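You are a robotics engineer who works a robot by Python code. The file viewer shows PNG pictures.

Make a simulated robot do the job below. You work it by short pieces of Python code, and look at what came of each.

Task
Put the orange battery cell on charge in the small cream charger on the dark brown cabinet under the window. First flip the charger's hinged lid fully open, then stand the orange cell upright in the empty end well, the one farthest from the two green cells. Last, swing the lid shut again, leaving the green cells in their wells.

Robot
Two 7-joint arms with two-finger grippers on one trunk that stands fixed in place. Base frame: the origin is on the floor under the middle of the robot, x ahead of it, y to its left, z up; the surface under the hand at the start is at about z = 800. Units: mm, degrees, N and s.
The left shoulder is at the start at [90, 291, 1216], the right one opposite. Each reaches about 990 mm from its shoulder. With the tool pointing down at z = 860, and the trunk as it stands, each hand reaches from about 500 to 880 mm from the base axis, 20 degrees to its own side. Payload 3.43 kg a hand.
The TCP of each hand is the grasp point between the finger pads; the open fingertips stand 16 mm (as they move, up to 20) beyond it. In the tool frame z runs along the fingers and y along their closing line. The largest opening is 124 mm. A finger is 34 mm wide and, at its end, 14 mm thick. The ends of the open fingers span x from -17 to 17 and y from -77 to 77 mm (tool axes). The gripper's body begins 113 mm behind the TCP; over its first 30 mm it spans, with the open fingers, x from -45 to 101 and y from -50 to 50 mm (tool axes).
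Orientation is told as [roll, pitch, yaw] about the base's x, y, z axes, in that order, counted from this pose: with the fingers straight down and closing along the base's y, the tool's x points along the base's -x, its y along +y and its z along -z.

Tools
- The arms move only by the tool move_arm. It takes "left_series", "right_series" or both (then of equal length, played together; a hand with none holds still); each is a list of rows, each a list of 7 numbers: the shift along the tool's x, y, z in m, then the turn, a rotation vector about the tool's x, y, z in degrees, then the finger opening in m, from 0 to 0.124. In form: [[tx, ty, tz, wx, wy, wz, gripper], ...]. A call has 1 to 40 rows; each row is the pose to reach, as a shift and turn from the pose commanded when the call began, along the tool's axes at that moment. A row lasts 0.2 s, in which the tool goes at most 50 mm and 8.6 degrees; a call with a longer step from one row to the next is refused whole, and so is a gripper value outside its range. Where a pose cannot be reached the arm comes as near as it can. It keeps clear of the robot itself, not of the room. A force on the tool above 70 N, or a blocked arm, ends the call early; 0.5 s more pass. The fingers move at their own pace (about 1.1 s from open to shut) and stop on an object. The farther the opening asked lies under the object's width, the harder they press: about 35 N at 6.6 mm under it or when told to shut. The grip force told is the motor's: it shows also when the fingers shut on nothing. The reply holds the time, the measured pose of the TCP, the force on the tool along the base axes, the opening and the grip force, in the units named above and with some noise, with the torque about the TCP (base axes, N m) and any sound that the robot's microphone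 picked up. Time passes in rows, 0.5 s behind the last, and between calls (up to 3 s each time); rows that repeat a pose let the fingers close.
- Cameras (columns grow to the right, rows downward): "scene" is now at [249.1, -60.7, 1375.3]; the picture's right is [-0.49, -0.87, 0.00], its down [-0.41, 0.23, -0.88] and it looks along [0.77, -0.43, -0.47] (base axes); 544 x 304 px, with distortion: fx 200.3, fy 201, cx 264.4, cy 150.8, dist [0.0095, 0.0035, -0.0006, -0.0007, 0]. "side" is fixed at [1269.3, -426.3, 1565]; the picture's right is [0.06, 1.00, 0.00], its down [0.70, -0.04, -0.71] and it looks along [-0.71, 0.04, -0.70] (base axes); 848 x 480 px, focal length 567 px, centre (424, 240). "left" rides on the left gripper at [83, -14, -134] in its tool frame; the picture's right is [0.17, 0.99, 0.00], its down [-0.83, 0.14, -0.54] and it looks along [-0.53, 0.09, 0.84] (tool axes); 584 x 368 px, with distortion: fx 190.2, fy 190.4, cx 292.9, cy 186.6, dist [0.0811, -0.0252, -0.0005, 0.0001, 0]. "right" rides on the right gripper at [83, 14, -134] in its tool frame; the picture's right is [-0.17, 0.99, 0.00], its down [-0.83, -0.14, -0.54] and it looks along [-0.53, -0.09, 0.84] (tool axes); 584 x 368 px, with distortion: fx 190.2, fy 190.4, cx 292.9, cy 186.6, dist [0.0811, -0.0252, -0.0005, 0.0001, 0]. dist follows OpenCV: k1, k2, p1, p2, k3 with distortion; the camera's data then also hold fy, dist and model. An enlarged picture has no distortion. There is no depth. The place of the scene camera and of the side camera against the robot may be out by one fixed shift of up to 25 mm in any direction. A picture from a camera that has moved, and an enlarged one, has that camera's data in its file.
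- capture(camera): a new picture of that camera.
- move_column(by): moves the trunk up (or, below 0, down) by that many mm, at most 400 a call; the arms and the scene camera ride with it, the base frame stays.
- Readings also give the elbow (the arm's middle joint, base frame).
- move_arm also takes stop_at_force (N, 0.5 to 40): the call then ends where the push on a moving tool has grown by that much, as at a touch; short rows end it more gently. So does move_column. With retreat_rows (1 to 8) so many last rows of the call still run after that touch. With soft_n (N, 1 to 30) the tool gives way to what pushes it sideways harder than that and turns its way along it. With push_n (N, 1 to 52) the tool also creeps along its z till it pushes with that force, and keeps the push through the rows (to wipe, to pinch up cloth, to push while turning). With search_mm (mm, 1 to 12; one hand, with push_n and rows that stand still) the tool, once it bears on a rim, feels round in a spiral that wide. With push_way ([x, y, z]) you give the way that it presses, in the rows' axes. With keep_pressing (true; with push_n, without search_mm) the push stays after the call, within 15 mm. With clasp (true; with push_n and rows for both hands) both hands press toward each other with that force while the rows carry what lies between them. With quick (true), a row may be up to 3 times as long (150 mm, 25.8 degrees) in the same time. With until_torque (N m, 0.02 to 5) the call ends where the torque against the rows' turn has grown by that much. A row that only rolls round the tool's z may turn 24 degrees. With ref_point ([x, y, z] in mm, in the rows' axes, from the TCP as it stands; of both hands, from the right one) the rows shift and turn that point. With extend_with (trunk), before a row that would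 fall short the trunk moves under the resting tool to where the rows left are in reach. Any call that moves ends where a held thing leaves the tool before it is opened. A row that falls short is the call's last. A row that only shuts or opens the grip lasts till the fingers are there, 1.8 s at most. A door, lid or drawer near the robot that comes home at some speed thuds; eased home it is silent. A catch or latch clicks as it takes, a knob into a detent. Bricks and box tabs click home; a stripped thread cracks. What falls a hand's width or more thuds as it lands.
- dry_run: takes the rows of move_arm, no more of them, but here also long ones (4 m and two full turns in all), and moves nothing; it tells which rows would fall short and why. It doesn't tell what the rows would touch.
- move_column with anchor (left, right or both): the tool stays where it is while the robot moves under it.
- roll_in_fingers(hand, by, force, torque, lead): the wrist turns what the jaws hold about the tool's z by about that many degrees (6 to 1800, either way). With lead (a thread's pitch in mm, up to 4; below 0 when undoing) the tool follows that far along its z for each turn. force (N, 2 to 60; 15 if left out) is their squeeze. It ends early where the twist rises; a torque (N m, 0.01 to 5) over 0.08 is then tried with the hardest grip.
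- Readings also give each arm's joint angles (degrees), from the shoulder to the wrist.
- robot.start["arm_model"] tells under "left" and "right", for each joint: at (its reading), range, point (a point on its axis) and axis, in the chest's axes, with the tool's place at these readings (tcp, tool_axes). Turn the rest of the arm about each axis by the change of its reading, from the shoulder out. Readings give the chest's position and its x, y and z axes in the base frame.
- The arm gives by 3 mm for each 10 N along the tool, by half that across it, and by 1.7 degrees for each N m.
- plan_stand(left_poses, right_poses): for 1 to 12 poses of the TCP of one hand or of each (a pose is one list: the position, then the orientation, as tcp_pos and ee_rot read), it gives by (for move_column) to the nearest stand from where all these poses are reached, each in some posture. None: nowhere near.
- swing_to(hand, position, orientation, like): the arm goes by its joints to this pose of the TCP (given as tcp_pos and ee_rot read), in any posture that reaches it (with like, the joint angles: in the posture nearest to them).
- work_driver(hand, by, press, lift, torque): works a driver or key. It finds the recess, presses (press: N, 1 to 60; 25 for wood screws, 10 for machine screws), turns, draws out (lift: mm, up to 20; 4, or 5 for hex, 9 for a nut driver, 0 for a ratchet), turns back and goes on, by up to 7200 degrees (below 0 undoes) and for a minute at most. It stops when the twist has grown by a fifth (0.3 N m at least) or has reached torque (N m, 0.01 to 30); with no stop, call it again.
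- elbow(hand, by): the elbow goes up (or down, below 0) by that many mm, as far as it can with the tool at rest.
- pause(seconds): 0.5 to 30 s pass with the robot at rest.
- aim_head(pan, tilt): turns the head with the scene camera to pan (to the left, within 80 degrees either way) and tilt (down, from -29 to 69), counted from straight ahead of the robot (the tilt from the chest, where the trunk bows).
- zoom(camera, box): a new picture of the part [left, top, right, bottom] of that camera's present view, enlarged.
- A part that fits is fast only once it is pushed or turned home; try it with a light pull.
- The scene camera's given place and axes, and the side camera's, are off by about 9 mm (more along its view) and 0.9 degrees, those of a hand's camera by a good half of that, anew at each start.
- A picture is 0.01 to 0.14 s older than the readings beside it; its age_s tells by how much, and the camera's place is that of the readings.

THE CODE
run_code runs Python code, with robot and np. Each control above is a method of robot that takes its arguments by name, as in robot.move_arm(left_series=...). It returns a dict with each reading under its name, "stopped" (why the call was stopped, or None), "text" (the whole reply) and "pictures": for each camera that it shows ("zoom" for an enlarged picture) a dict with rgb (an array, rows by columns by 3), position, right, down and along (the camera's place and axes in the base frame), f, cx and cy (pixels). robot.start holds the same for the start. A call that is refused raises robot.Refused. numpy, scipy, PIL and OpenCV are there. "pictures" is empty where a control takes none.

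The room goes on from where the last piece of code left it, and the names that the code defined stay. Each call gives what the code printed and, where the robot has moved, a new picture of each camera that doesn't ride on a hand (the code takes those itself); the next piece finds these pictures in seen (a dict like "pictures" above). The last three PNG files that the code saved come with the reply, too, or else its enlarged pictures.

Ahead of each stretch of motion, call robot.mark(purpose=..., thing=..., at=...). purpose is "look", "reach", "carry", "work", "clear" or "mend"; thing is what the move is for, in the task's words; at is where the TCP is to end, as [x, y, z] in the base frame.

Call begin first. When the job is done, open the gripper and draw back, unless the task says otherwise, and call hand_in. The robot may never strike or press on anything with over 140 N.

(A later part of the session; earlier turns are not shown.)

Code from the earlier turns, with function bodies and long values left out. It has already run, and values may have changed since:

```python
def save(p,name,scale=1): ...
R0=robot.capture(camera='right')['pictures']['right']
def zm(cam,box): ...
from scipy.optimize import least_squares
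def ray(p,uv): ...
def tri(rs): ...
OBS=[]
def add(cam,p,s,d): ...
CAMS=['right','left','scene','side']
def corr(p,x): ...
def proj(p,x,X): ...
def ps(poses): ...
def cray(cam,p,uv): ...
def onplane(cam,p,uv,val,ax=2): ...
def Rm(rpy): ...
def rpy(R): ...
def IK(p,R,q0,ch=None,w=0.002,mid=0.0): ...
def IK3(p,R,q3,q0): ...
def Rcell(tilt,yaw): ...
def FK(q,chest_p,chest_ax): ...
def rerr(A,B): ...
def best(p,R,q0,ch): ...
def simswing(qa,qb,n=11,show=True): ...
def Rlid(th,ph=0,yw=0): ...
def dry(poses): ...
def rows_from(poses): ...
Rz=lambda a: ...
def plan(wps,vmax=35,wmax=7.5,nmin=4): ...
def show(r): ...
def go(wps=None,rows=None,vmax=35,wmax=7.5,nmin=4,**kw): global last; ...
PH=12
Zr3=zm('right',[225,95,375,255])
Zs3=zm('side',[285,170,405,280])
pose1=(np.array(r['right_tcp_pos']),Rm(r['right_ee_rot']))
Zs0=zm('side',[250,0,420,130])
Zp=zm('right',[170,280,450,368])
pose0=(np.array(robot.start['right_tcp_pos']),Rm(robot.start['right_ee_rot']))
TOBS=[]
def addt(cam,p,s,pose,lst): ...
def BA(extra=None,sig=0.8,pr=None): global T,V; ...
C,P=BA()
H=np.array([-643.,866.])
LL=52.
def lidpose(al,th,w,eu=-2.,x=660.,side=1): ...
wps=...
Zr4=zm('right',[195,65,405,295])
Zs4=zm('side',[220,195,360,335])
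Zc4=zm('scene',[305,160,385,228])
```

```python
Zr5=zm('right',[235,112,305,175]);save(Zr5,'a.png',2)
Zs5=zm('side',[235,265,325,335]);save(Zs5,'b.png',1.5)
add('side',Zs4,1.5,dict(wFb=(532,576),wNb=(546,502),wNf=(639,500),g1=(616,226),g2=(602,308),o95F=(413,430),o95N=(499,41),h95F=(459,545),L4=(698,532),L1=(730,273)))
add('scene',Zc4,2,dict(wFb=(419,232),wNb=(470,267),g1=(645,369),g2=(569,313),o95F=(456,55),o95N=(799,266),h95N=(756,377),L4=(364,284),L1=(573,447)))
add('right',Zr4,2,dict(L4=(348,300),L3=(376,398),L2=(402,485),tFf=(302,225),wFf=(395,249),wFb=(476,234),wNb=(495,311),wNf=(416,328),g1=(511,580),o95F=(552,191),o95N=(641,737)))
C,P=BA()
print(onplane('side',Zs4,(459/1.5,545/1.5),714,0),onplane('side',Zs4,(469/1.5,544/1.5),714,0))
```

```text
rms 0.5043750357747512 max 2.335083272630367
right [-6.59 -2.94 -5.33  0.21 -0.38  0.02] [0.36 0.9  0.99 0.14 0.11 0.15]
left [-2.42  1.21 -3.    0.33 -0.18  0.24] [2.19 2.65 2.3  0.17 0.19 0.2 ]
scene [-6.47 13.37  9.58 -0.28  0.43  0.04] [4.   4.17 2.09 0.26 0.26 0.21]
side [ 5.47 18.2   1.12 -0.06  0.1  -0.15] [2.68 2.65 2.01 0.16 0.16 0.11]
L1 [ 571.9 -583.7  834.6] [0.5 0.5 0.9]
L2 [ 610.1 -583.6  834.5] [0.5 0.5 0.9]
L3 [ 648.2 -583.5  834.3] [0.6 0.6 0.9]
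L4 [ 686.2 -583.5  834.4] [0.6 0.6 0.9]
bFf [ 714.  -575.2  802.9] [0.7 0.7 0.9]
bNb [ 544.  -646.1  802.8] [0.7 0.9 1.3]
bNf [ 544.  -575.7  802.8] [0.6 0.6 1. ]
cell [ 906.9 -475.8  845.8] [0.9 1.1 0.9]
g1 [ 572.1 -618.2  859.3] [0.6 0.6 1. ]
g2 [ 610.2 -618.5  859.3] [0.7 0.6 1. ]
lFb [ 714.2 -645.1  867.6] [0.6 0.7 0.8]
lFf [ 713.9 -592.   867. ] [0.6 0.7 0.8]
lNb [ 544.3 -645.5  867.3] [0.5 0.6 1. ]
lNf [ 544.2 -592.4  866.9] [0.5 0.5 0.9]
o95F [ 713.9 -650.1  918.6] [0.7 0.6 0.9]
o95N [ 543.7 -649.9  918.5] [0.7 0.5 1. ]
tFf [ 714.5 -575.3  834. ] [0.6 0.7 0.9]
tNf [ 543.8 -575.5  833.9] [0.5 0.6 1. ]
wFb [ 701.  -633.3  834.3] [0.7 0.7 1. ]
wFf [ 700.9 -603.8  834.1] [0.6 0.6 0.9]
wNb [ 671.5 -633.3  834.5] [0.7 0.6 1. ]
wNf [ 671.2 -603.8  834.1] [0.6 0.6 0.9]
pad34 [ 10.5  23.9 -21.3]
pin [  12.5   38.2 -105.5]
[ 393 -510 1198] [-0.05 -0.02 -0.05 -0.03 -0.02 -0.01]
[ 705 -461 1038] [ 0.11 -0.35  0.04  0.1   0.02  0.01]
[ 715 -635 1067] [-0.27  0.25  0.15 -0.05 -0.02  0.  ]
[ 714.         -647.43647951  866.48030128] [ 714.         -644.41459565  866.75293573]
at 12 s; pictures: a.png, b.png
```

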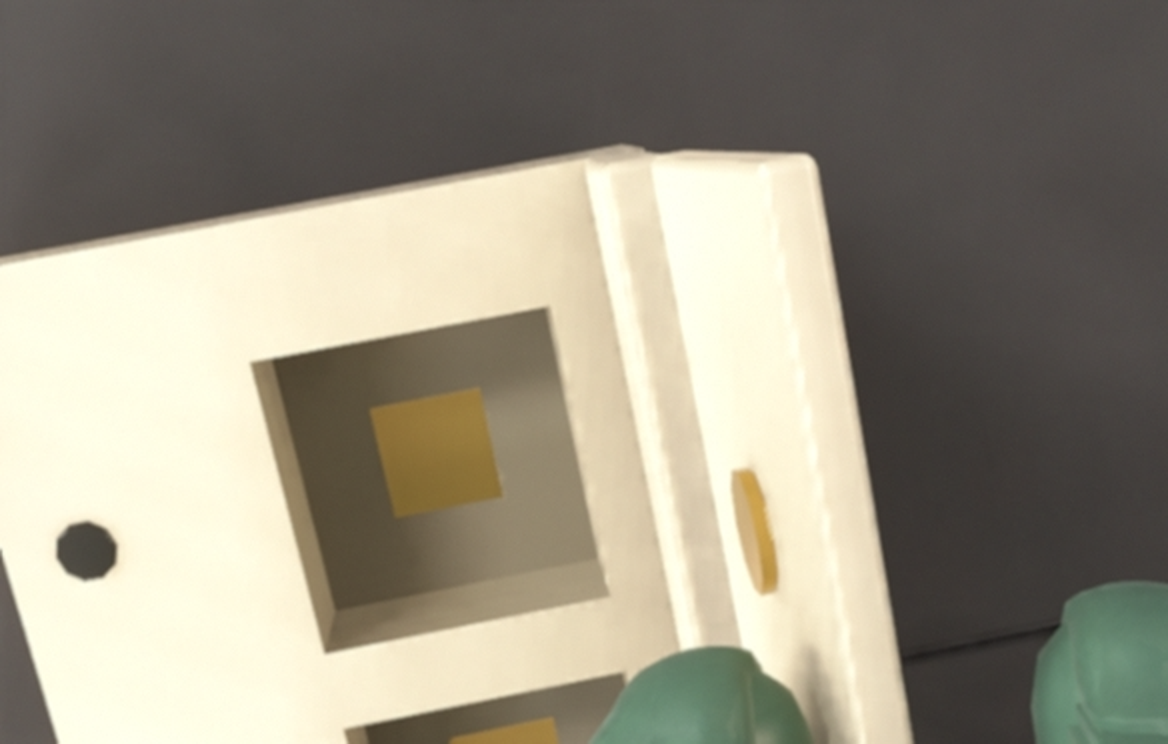

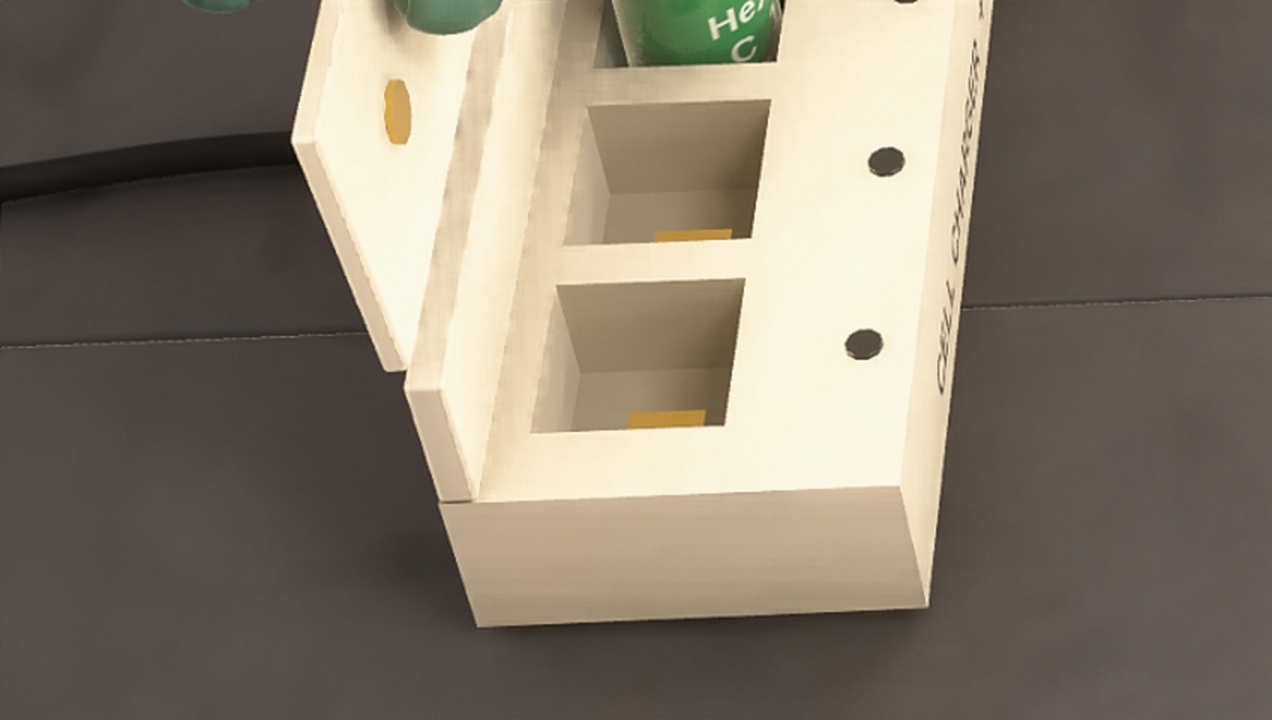

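```python
H=np.array([-645.5,865.3]);LL=53.5
wps=[lidpose(al,th,17,eu=0) for al,th in ((100,9),(106,6.5),(113,4))]
robot.mark(purpose='work',thing="charger's hinged lid",at=[float(v) for v in wps[-1][0]])
r=go(wps,vmax=1.6,stop_at_force=2.0)
Zs6=zm('side',[235,265,325,335]);save(Zs6,'b.png',1.5)
Zr6=zm('right',[195,65,405,295]);save(Zr6,'a.png',2)
```

```text
12 rows; cmd [ 660.  -665.   914.4] [   4.1   12.  -179.2]
{'stopped': None, 'time': 14.5, 'right_tcp_pos': [660.6, -665.8, 914.2], 'right_ee_rot': [4.2, 12.1, -179.1], 'right_ft_force': [1.4, 0.3, 0.1], 'right_wrist_torque': [-0.02, 0.02, -0.02], 'right_width': 16.5, 'right_gripper_force': 0.0, 'right_joint angles': [-32.8, 126.2, 41.0, 64.3, -58.1, 18.8, -77.3], 'right_elbow': [320.6, -588.3, 1294.3], 'chest position': [74.0, -0.2, 1226.2]}
["right joints allow a turn about the tool's z of: [270.0, -130.0]"]
at 15 s; pictures: scene, side, b.png, a.png
```

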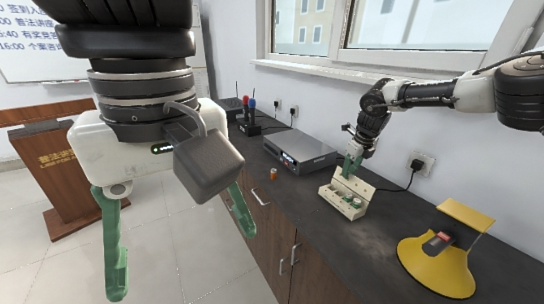

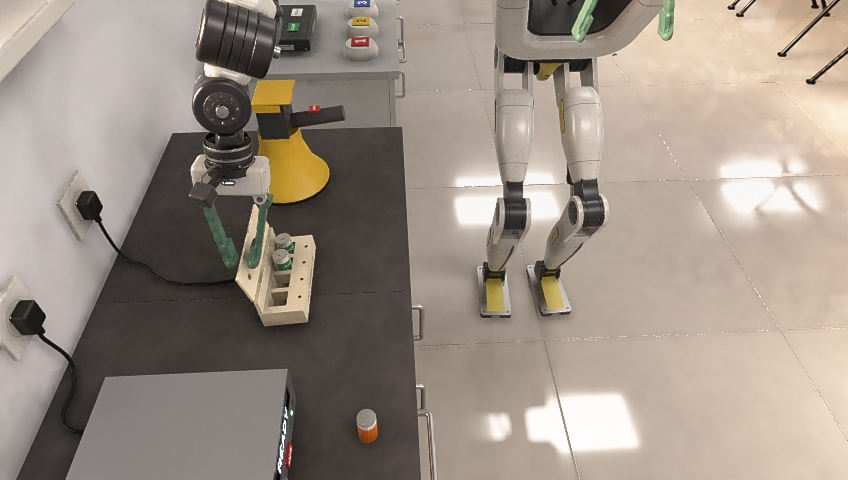

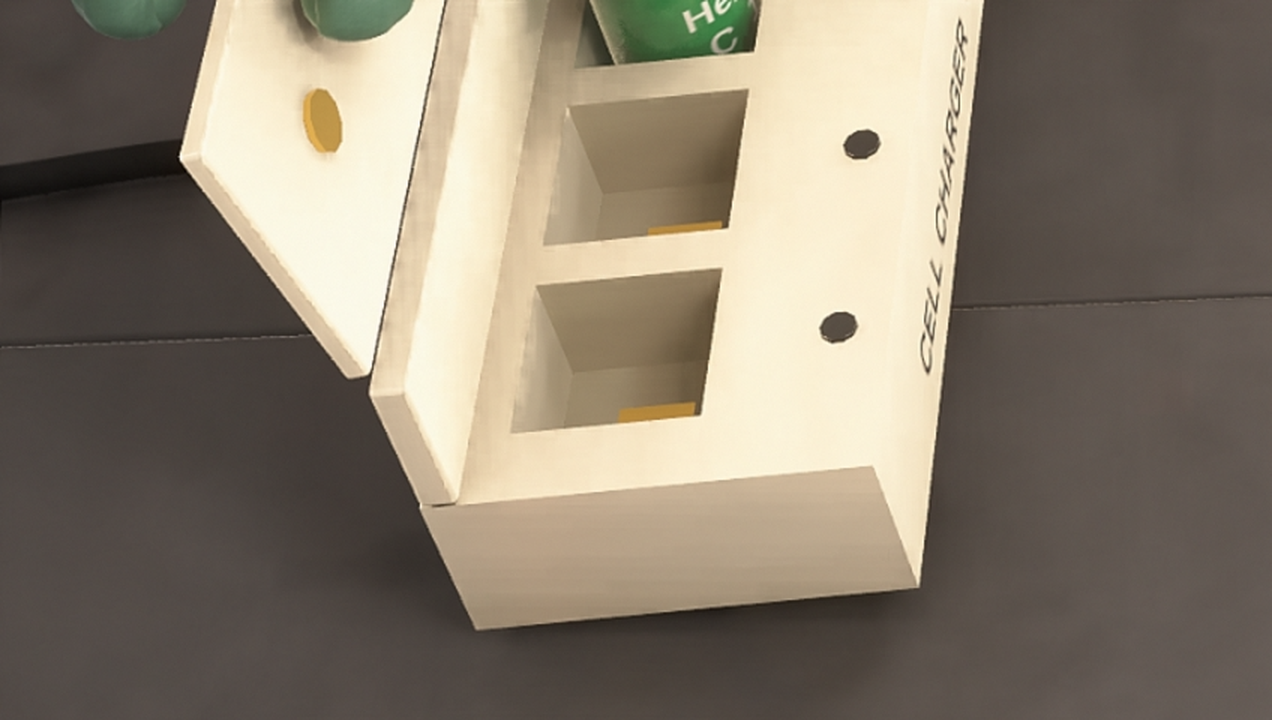

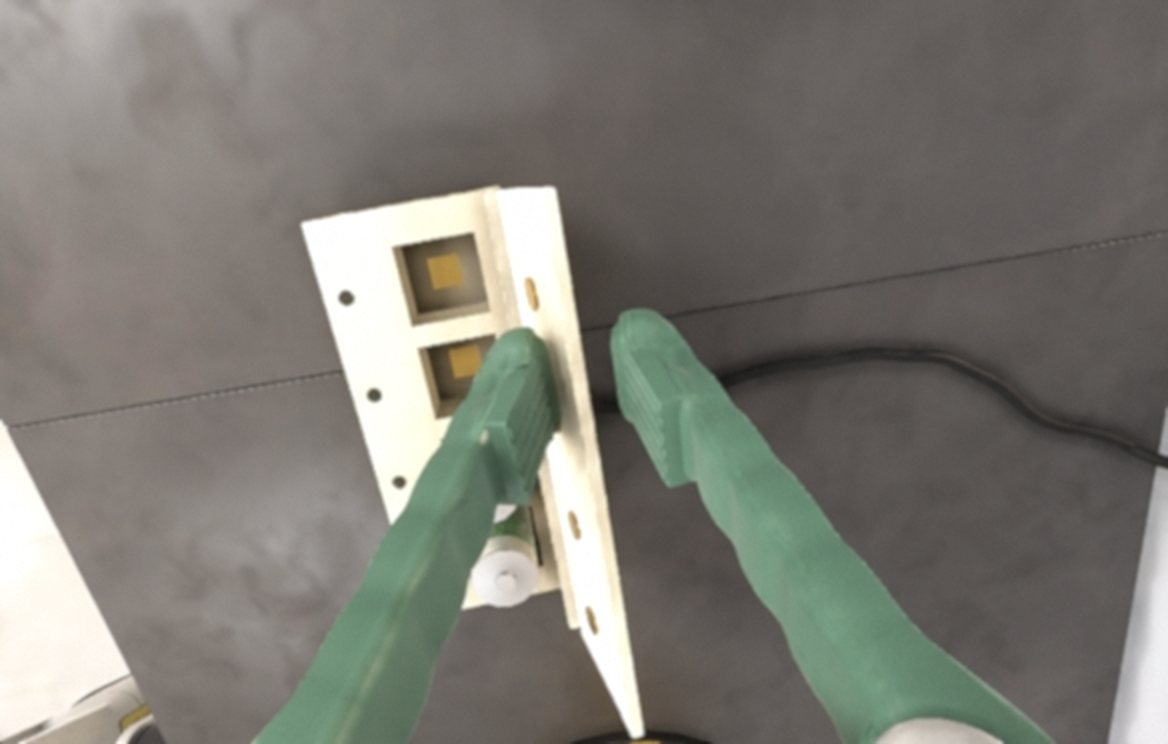

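```python
def yz(Z,uv,x=714.2): return onplane('side',Z,(uv[0]/1.5,uv[1]/1.5),x,0)[1:]
def ang(a,b): d=b-a;return round(float(np.degrees(np.arctan2(d[1],d[0]))),1),round(float(np.linalg.norm(d)),1)
print('before body',ang(yz(Zs5,(477,627)),yz(Zs5,(929,607))),'lid',ang(yz(Zs5,(386,371)),yz(Zs5,(292,140))))
print('now body',ang(yz(Zs6,(476,630)),yz(Zs6,(920,586))),'lid',ang(yz(Zs6,(347,379)),yz(Zs6,(180,158))),yz(Zs6,(476,630)),yz(Zs5,(477,627)),yz(Zs6,(180,158)))
print('well floor',onplane('side',Zs5,(581/1.5,373/1.5),671.3,0))
print(lidpose(100,9,17,0))
```

```text
before body (0.1, 70.8) lid (92.9, 52.6)
now body (5.2, 70.7) lid (104.3, 52.8) [-646.36483345  801.87027531] [-646.06118017  802.63423073] [-666.40967069  916.14707924]
well floor [ 671.3        -633.61504888  812.15058104]
([660.0, np.float64(-656.2889687016005), np.float64(918.2245999909615)], array([[ 0.9781476 ,  0.        ,  0.20791169],
       [ 0.03252455, -0.98768834, -0.153016  ],
       [ 0.20535195,  0.15643447, -0.96610498]]), 17)
at 15 s; pictures: none, as the robot has not moved
```

```python
robot.mark(purpose='clear',thing="charger's hinged lid",at=[662,-651,953])
rows=rows_from([([660,-663.8,915],Rlid(4.5,PH),17),([660,-661.5,916],Rlid(5.5,PH),17),([660,-659,917],Rlid(6.5,PH),17),([660,-656.8,918],Rlid(7.5,PH),17),([660,-654.8,919.5],Rlid(8,PH),17),([660,-653.8,924],Rlid(8,PH),22),([660,-653.5,933],Rlid(7.5,PH+.5),28),([660.5,-653,945],Rlid(7,PH+1),35),([662,-651,953],Rlid(6.5,PH+2),40)])
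r=go(rows=rows)
Zs7=zm('side',[235,265,325,335]);save(Zs7,'b.png',1.5)
Zr7=zm('right',[195,85,385,275]);save(Zr7,'a.png',2)
def tcp_for(top,R,d=9.5): return np.array(top,float)-[0,0,d]-12.5*R[:,2]
for t,yc,yw in ((36,5,-85),(38,5,-85),(38,5,-88),(40,5,-85),(40,5,-88),(42,5,-85),(42,5,-82)):
    Rg=Rcell(t,yc);Rw=Rcell(t,yw);pg=tcp_for(P['cell'],Rg);pw=tcp_for([686.1,-618.5,859.3],Rw)
    seq=[([780,-545,950],Rcell(30,0),50),(pg-55*Rg[:,2],Rg,55),(pg+[3,0,0],Rg,55),(pg+[-10,0,35],Rg,55),([790,-520,905],Rcell(t,yw/2),60),(pw+[0,0,38],Rw,60),(pw,Rw,60),(pw+[0,10,35],Rw,60)]
    print(t,yc,yw,dry(seq))
```

```text
9 rows; cmd [ 662. -651.  953.] [   6.7   13.9 -178.4]
{'stopped': None, 'time': 16.8, 'right_tcp_pos': [662.0, -649.5, 954.0], 'right_ee_rot': [6.5, 13.9, -178.3], 'right_ft_force': [0.1, -0.7, 0.6], 'right_wrist_torque': [0.0, 0.02, 0.0], 'right_width': 39.4, 'right_gripper_force': 0.0, 'right_joint angles': [-27.5, 124.9, 42.9, 70.4, -62.2, 13.6, -75.6], 'right_elbow': [307.4, -592.9, 1316.2], 'chest position': [73.9, -0.4, 1226.7]}
["right joints allow a turn about the tool's z of: [260.0, -130.0]"]
36 5 -85 right hand would fall short: row 3 (row 3: joint 2 at its end (1 is at the shoulder); short by 19.0 mm and 0.0 degrees; another posture of the arm reaches the last pose; with extend_with the robot looks for a place from which the rows are in reach)
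38 5 -85 right hand would fall short: row 3 (row 3: joint 1, 2 at its end (1 is at the shoulder); short by 8.0 mm and 0.0 degrees; another posture of the arm reaches the last pose; with extend_with the robot looks for a place from which the rows are in reach)
38 5 -88 right hand would fall short: row 3 (row 3: joint 1, 2 at its end (1 is at the shoulder); short by 8.0 mm and 0.0 degrees; another posture of the arm reaches the last pose; with extend_with the robot looks for a place from which the rows are in reach)
40 5 -85 every row is in reach
40 5 -88 right hand would fall short: row 6, 8 (row 6: joint 2, 5 at its end (1 is at the shoulder); short by 7.0 mm and 3.0 degrees; another posture of the arm reaches the last pose; with extend_with the robot looks for a place from which the rows are in reach)
42 5 -85 every row is in reach
42 5 -82 every row is in reach
at 17 s; pictures: scene, side, b.png, a.png
```

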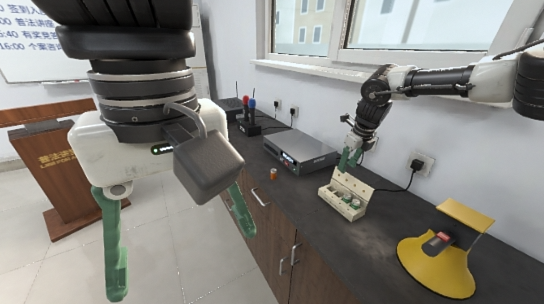

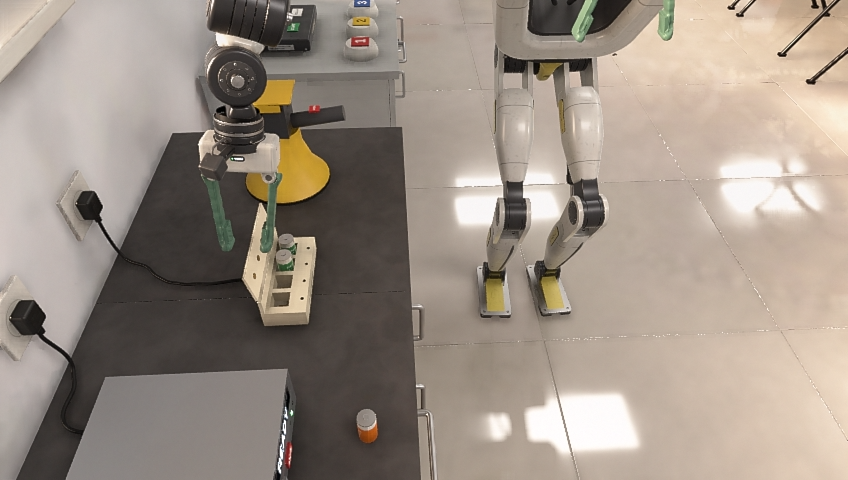

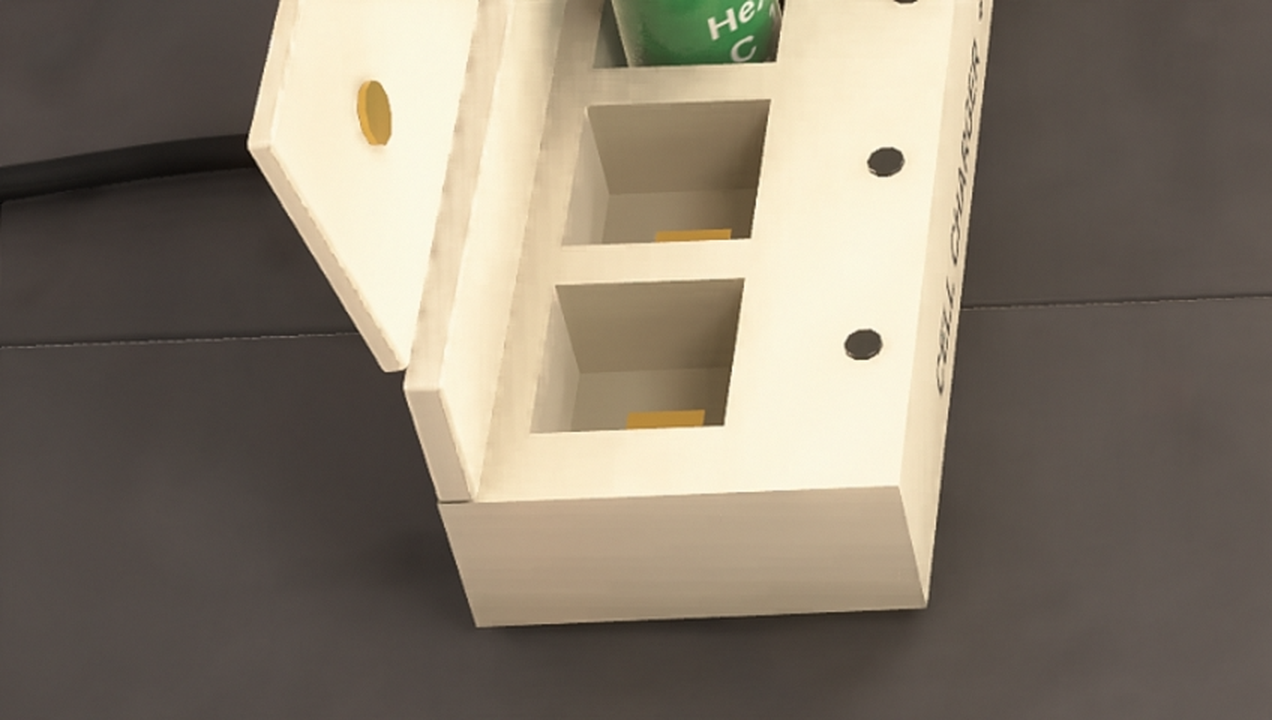

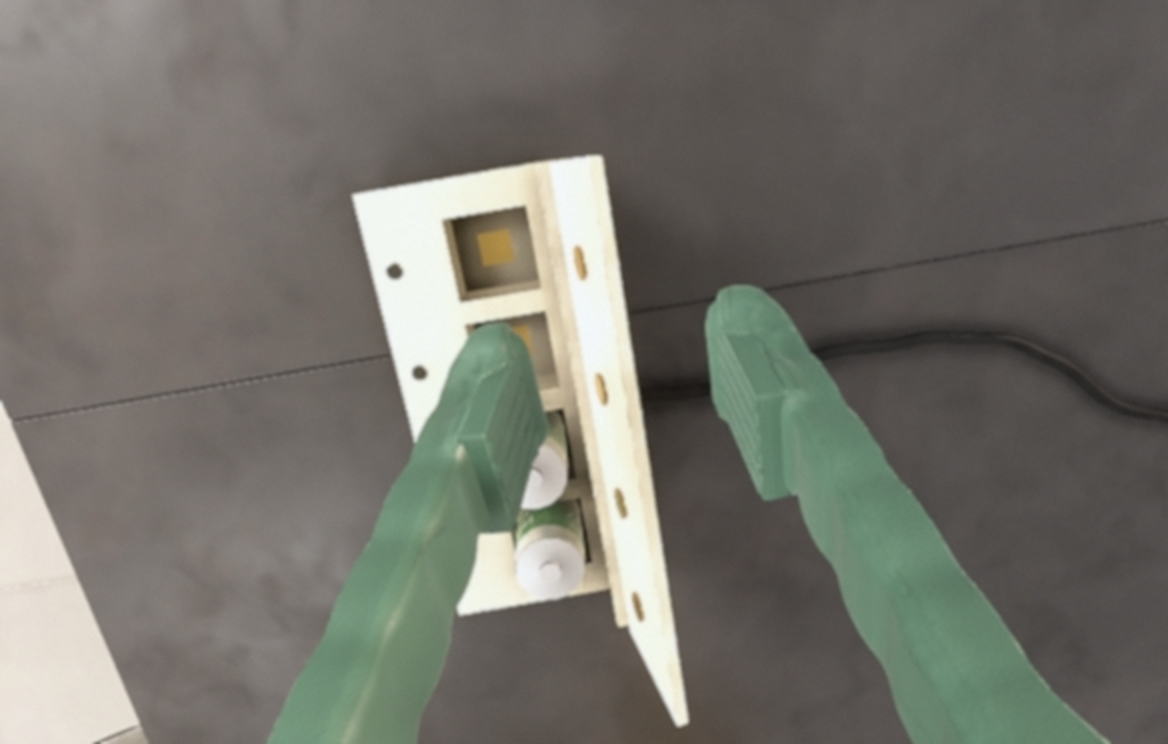

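```python
print('lid',ang(yz(Zs7,(383,373)),yz(Zs7,(248,146))))
TI=41;Rg=Rcell(TI,5);pg=tcp_for(P['cell'],Rg);pre=pg-50*Rg[:,2]
robot.mark(purpose='reach',thing='orange battery cell',at=[float(v) for v in pg])
r=go([([765,-545,945],Rcell(30,0),52),(pre,Rg,54)],vmax=35)
Zr8=zm('right',[225,105,375,255]);save(Zr8,'a.png',2)
Zs8=zm('side',[300,310,440,455]);save(Zs8,'b.png',1.5)
print(proj(Zr8,C['right'],P['cell'])*2)
```

```text
lid (99.3, 52.8)
11 rows; cmd [ 866.  -479.3  883.4] [  -0.   41. -175.]
{'stopped': None, 'time': 19.4, 'right_tcp_pos': [867.2, -480.4, 885.8], 'right_ee_rot': [0.2, 40.9, -175.1], 'right_ft_force': [0.7, -0.1, -0.1], 'right_wrist_torque': [0.01, -0.02, -0.01], 'right_width': 52.7, 'right_gripper_force': 0.0, 'right_joint angles': [-50.7, 139.0, 53.1, 60.9, -25.0, 3.5, -63.7], 'right_elbow': [400.6, -524.1, 1234.2], 'chest position': [73.8, -0.2, 1226.9]}
["right joints allow a turn about the tool's z of: [250.0, -120.0]"]
[567.03374065 256.24132225]
at 19 s; pictures: scene, side, a.png, b.png
```

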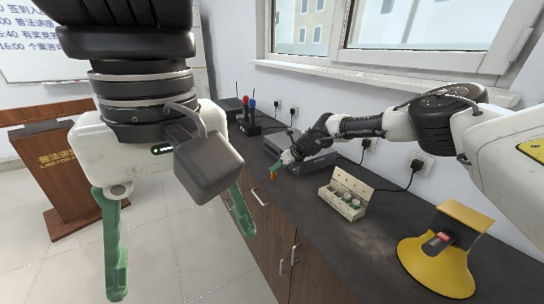

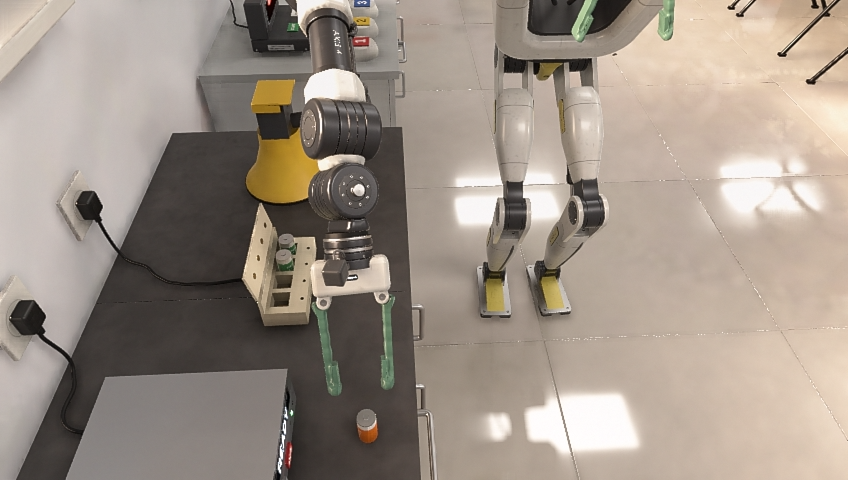

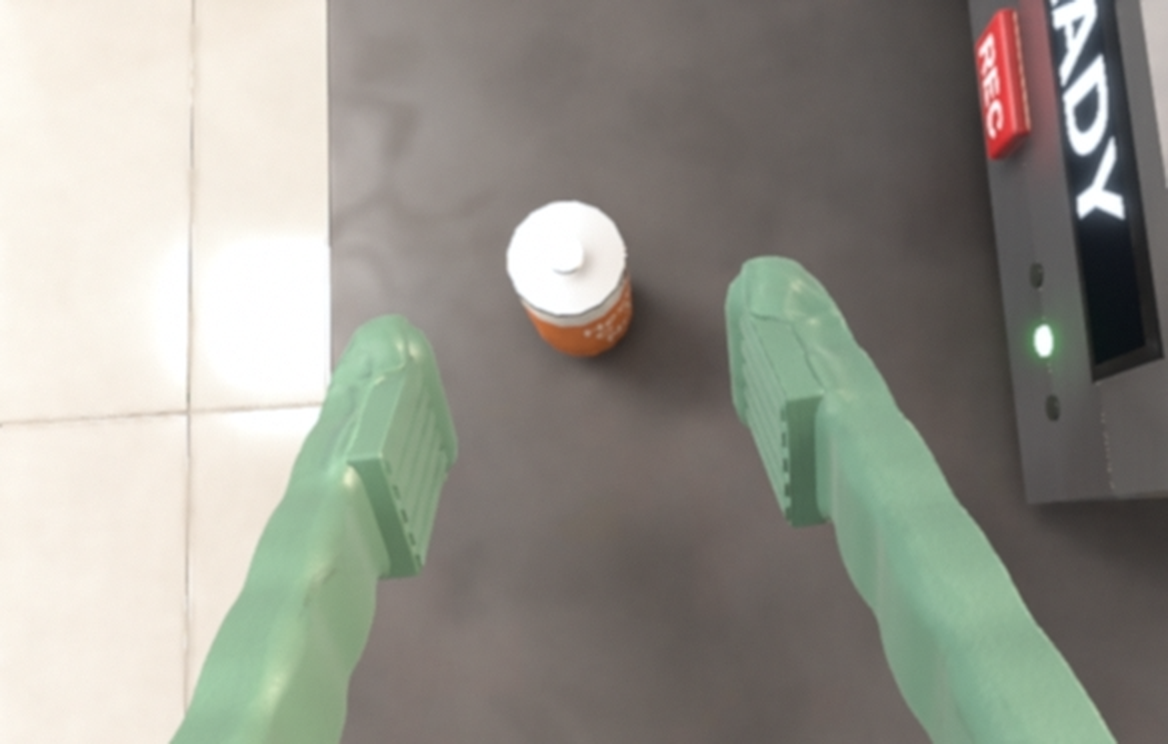

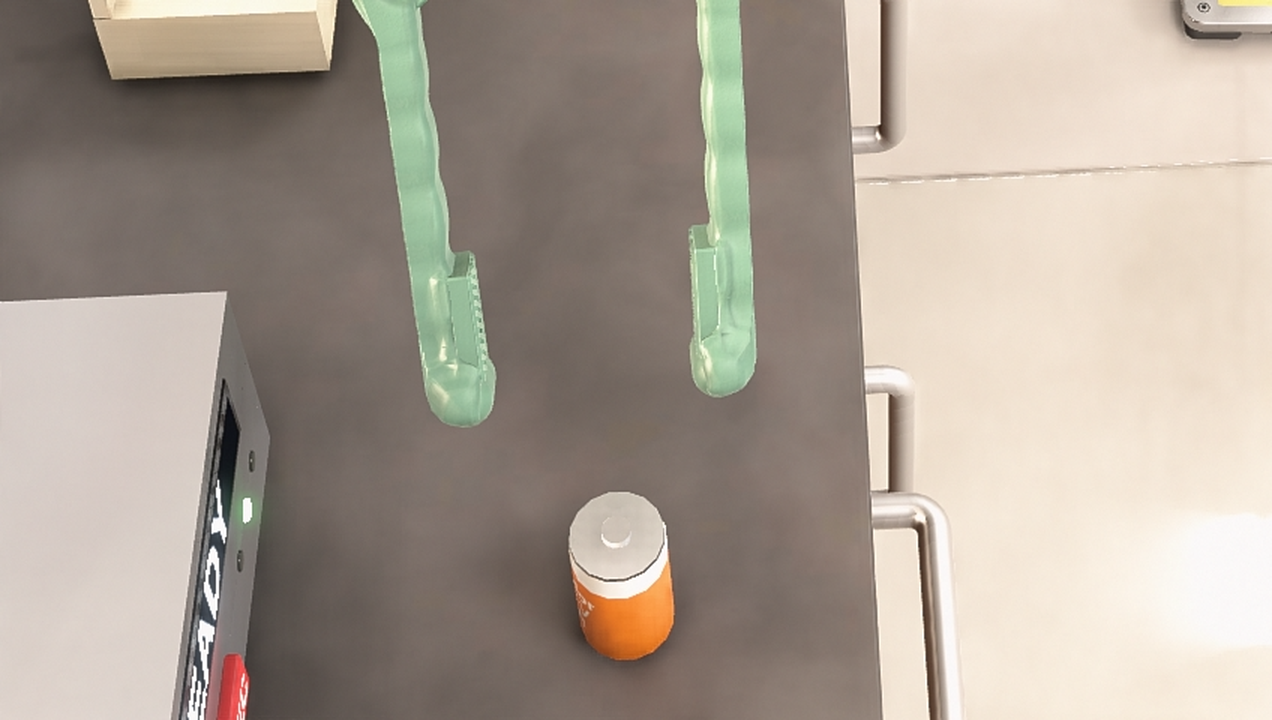

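```python
def camtcp(p):
    # tool pose from the hand camera's given pose
    Bt=np.stack([R0['right'],R0['down'],R0['along']],1);Bt=Rm([0,0,0]).T@Bt
    B=np.stack([p['right'],p['down'],p['along']],1);R=B@Bt.T
    return np.array(p['position'])-R@np.array([83,14,-134.]),R
print(camtcp(Zr8)[0].round(1),rpy(camtcp(Zr8)[1]).round(2))
pg=tcp_for(P['cell'],Rg,10.5)
rows=plan([(pg,Rg,38)],vmax=13)
rows+=rows_from([(pg,Rg,38),(pg,Rg,19)])
r=go(rows=rows)
Zr9=zm('right',[245,125,355,235]);save(Zr9,'a.png',2)
Zs9=zm('side',[327,375,407,455]);save(Zs9,'b.png',1.5)
Zl9=zm('left',[122,210,172,260]);save(Zl9,'c.png',2)
print(camtcp(Zr9)[0].round(1),proj(Zr9,C['right'],P['cell'])*2)
```

```text
[ 866.1 -482.3  885. ] [   0.26   40.92 -175.18]
8 rows; cmd [ 898.7 -476.5  844.7] [   0.   41. -175.]
{'stopped': None, 'time': 21.6, 'right_tcp_pos': [899.9, -478.0, 846.1], 'right_ee_rot': [0.3, 41.1, -175.0], 'right_ft_force': [0.0, 0.5, -0.8], 'right_wrist_torque': [-0.01, -0.02, 0.0], 'right_width': 25.9, 'right_gripper_force': 27.7, 'right_joint angles': [-58.3, 146.8, 52.7, 45.3, -20.6, 9.9, -63.4], 'right_elbow': [424.7, -480.4, 1191.3], 'chest position': [73.7, -0.4, 1226.9]}
["right joints allow a turn about the tool's z of: [250.0, -110.0]"]
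[ 898.  -478.7  846.3] [571.2895547  366.97177338]
at 22 s; pictures: scene, side, a.png, b.png, c.png
```

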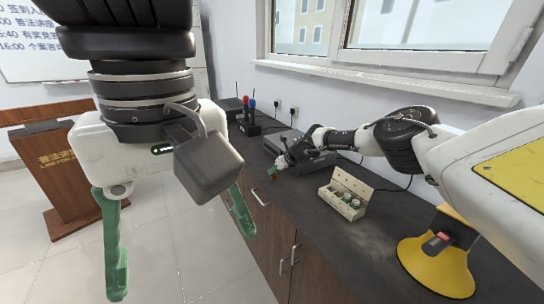

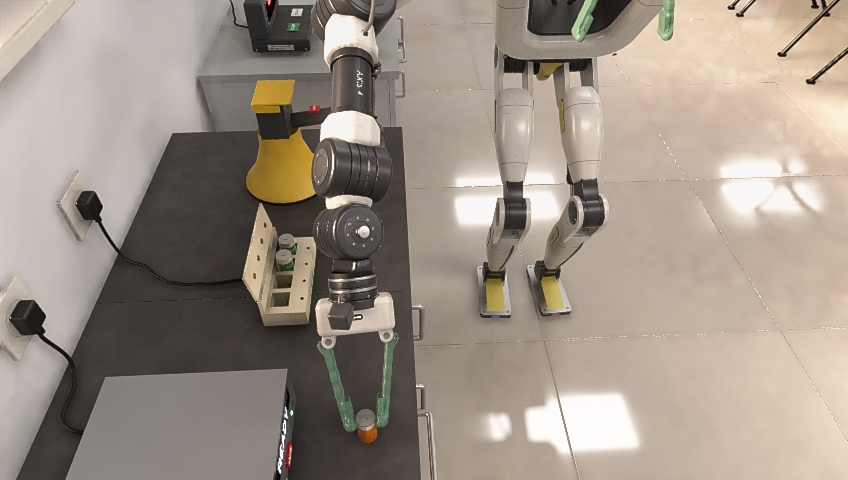

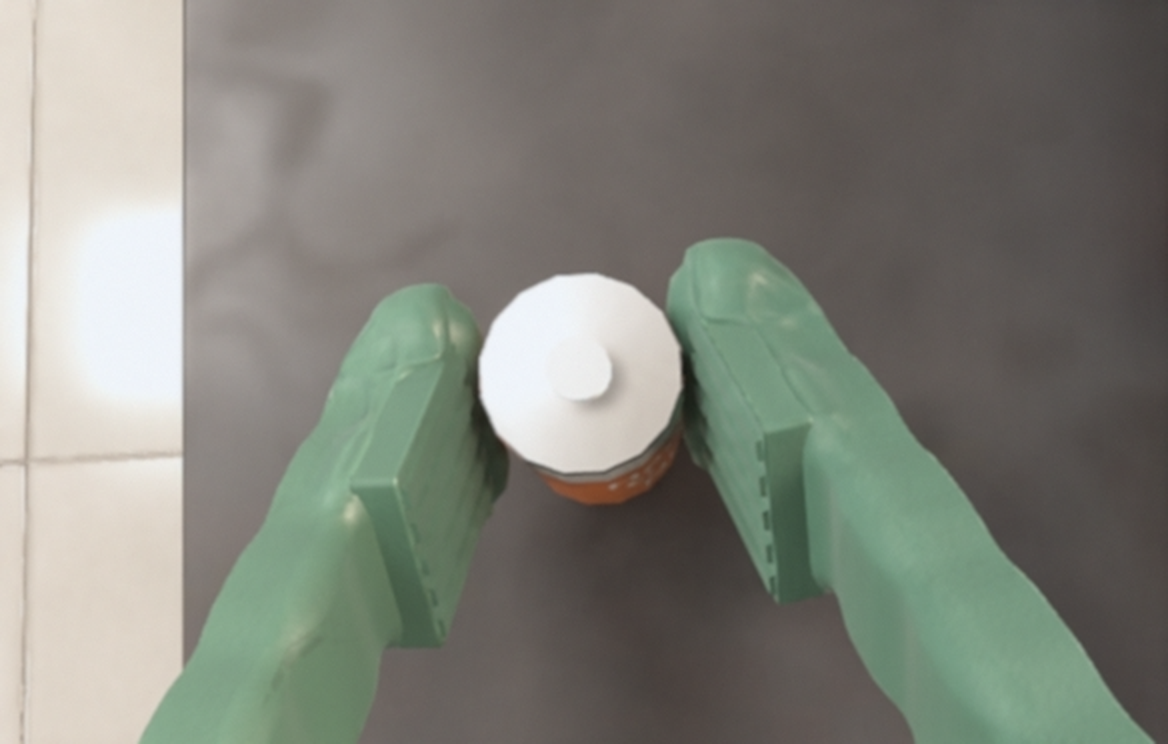

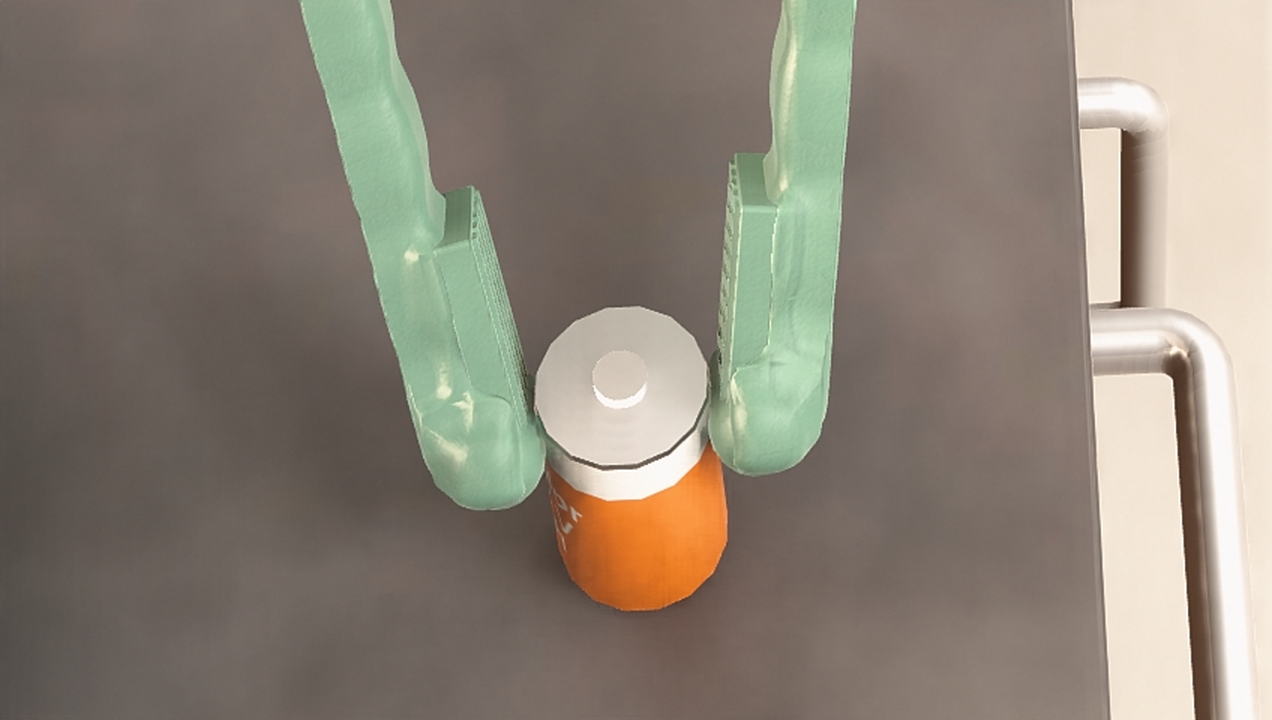

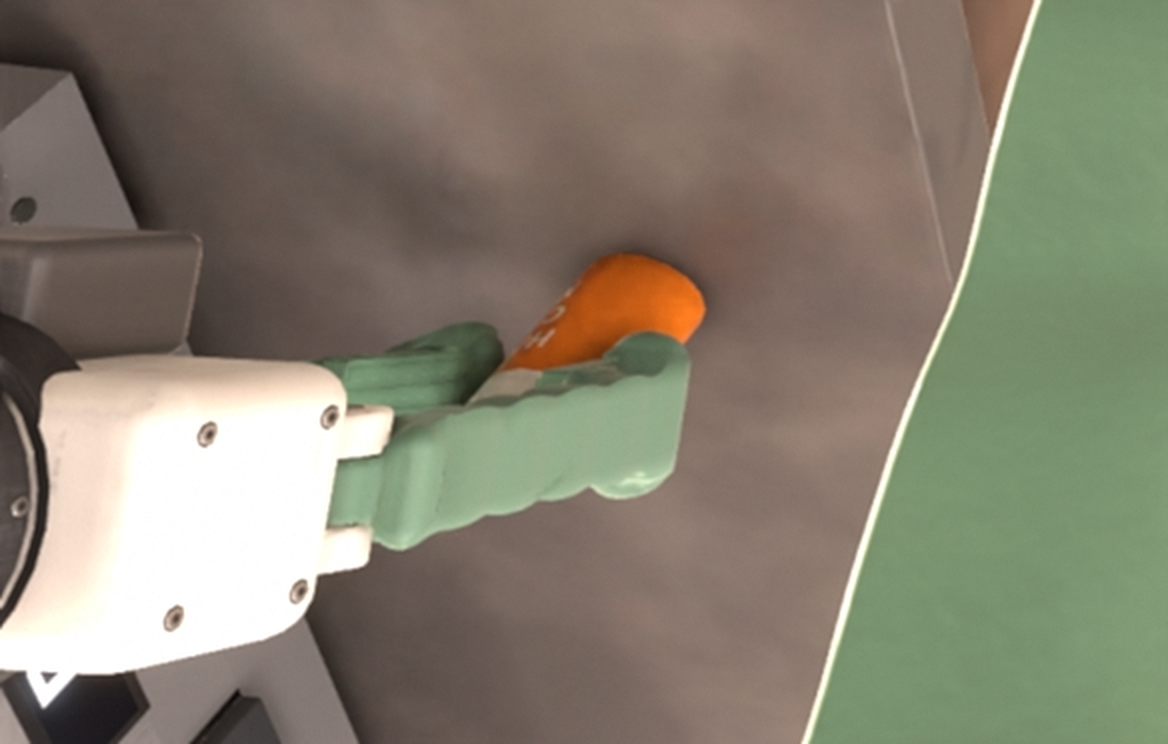

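```python
WELL=np.array([686.1,-618.6,859.3])
Rw=Rcell(TI,-82);pw=tcp_for(WELL,Rw,9)
robot.mark(purpose='carry',thing='orange battery cell',at=[float(v) for v in pw])
r=go([(pg+[-8,-1,32],Rcell(TI,3),19),([800,-510,908],Rcell(TI,-35),19),(pw+[14,30,44],Rcell(TI,-74),19),(pw+[0,0,33],Rw,19)],vmax=26,wmax=6.5)
Zr10=zm('right',[235,115,365,245]);save(Zr10,'a.png',2)
Zs10=zm('side',[235,250,335,335]);save(Zs10,'b.png',1.5)
Zl10=zm('left',[10,125,120,215]);save(Zl10,'c.png',2)
print(camtcp(Zr10)[0].round(1))
```

```text
19 rows; cmd [ 685.  -610.5  892.7] [-0. 41. 98.]
{'stopped': None, 'time': 25.9, 'right_tcp_pos': [687.6, -610.9, 893.0], 'right_ee_rot': [0.0, 41.2, 97.8], 'right_ft_force': [-0.2, 0.7, -1.1], 'right_wrist_torque': [0.01, 0.01, -0.01], 'right_width': 25.9, 'right_gripper_force': 27.1, 'right_joint angles': [-47.0, 146.2, 50.7, 64.6, -79.7, -16.0, 24.4], 'right_elbow': [424.5, -484.2, 1254.7], 'chest position': [73.4, -0.0, 1225.0]}
["right joints allow a turn about the tool's z of: [150.0, -190.0]"]
[ 685.7 -613.   895.1]
at 26 s; pictures: scene, side, a.png, b.png, c.png
```

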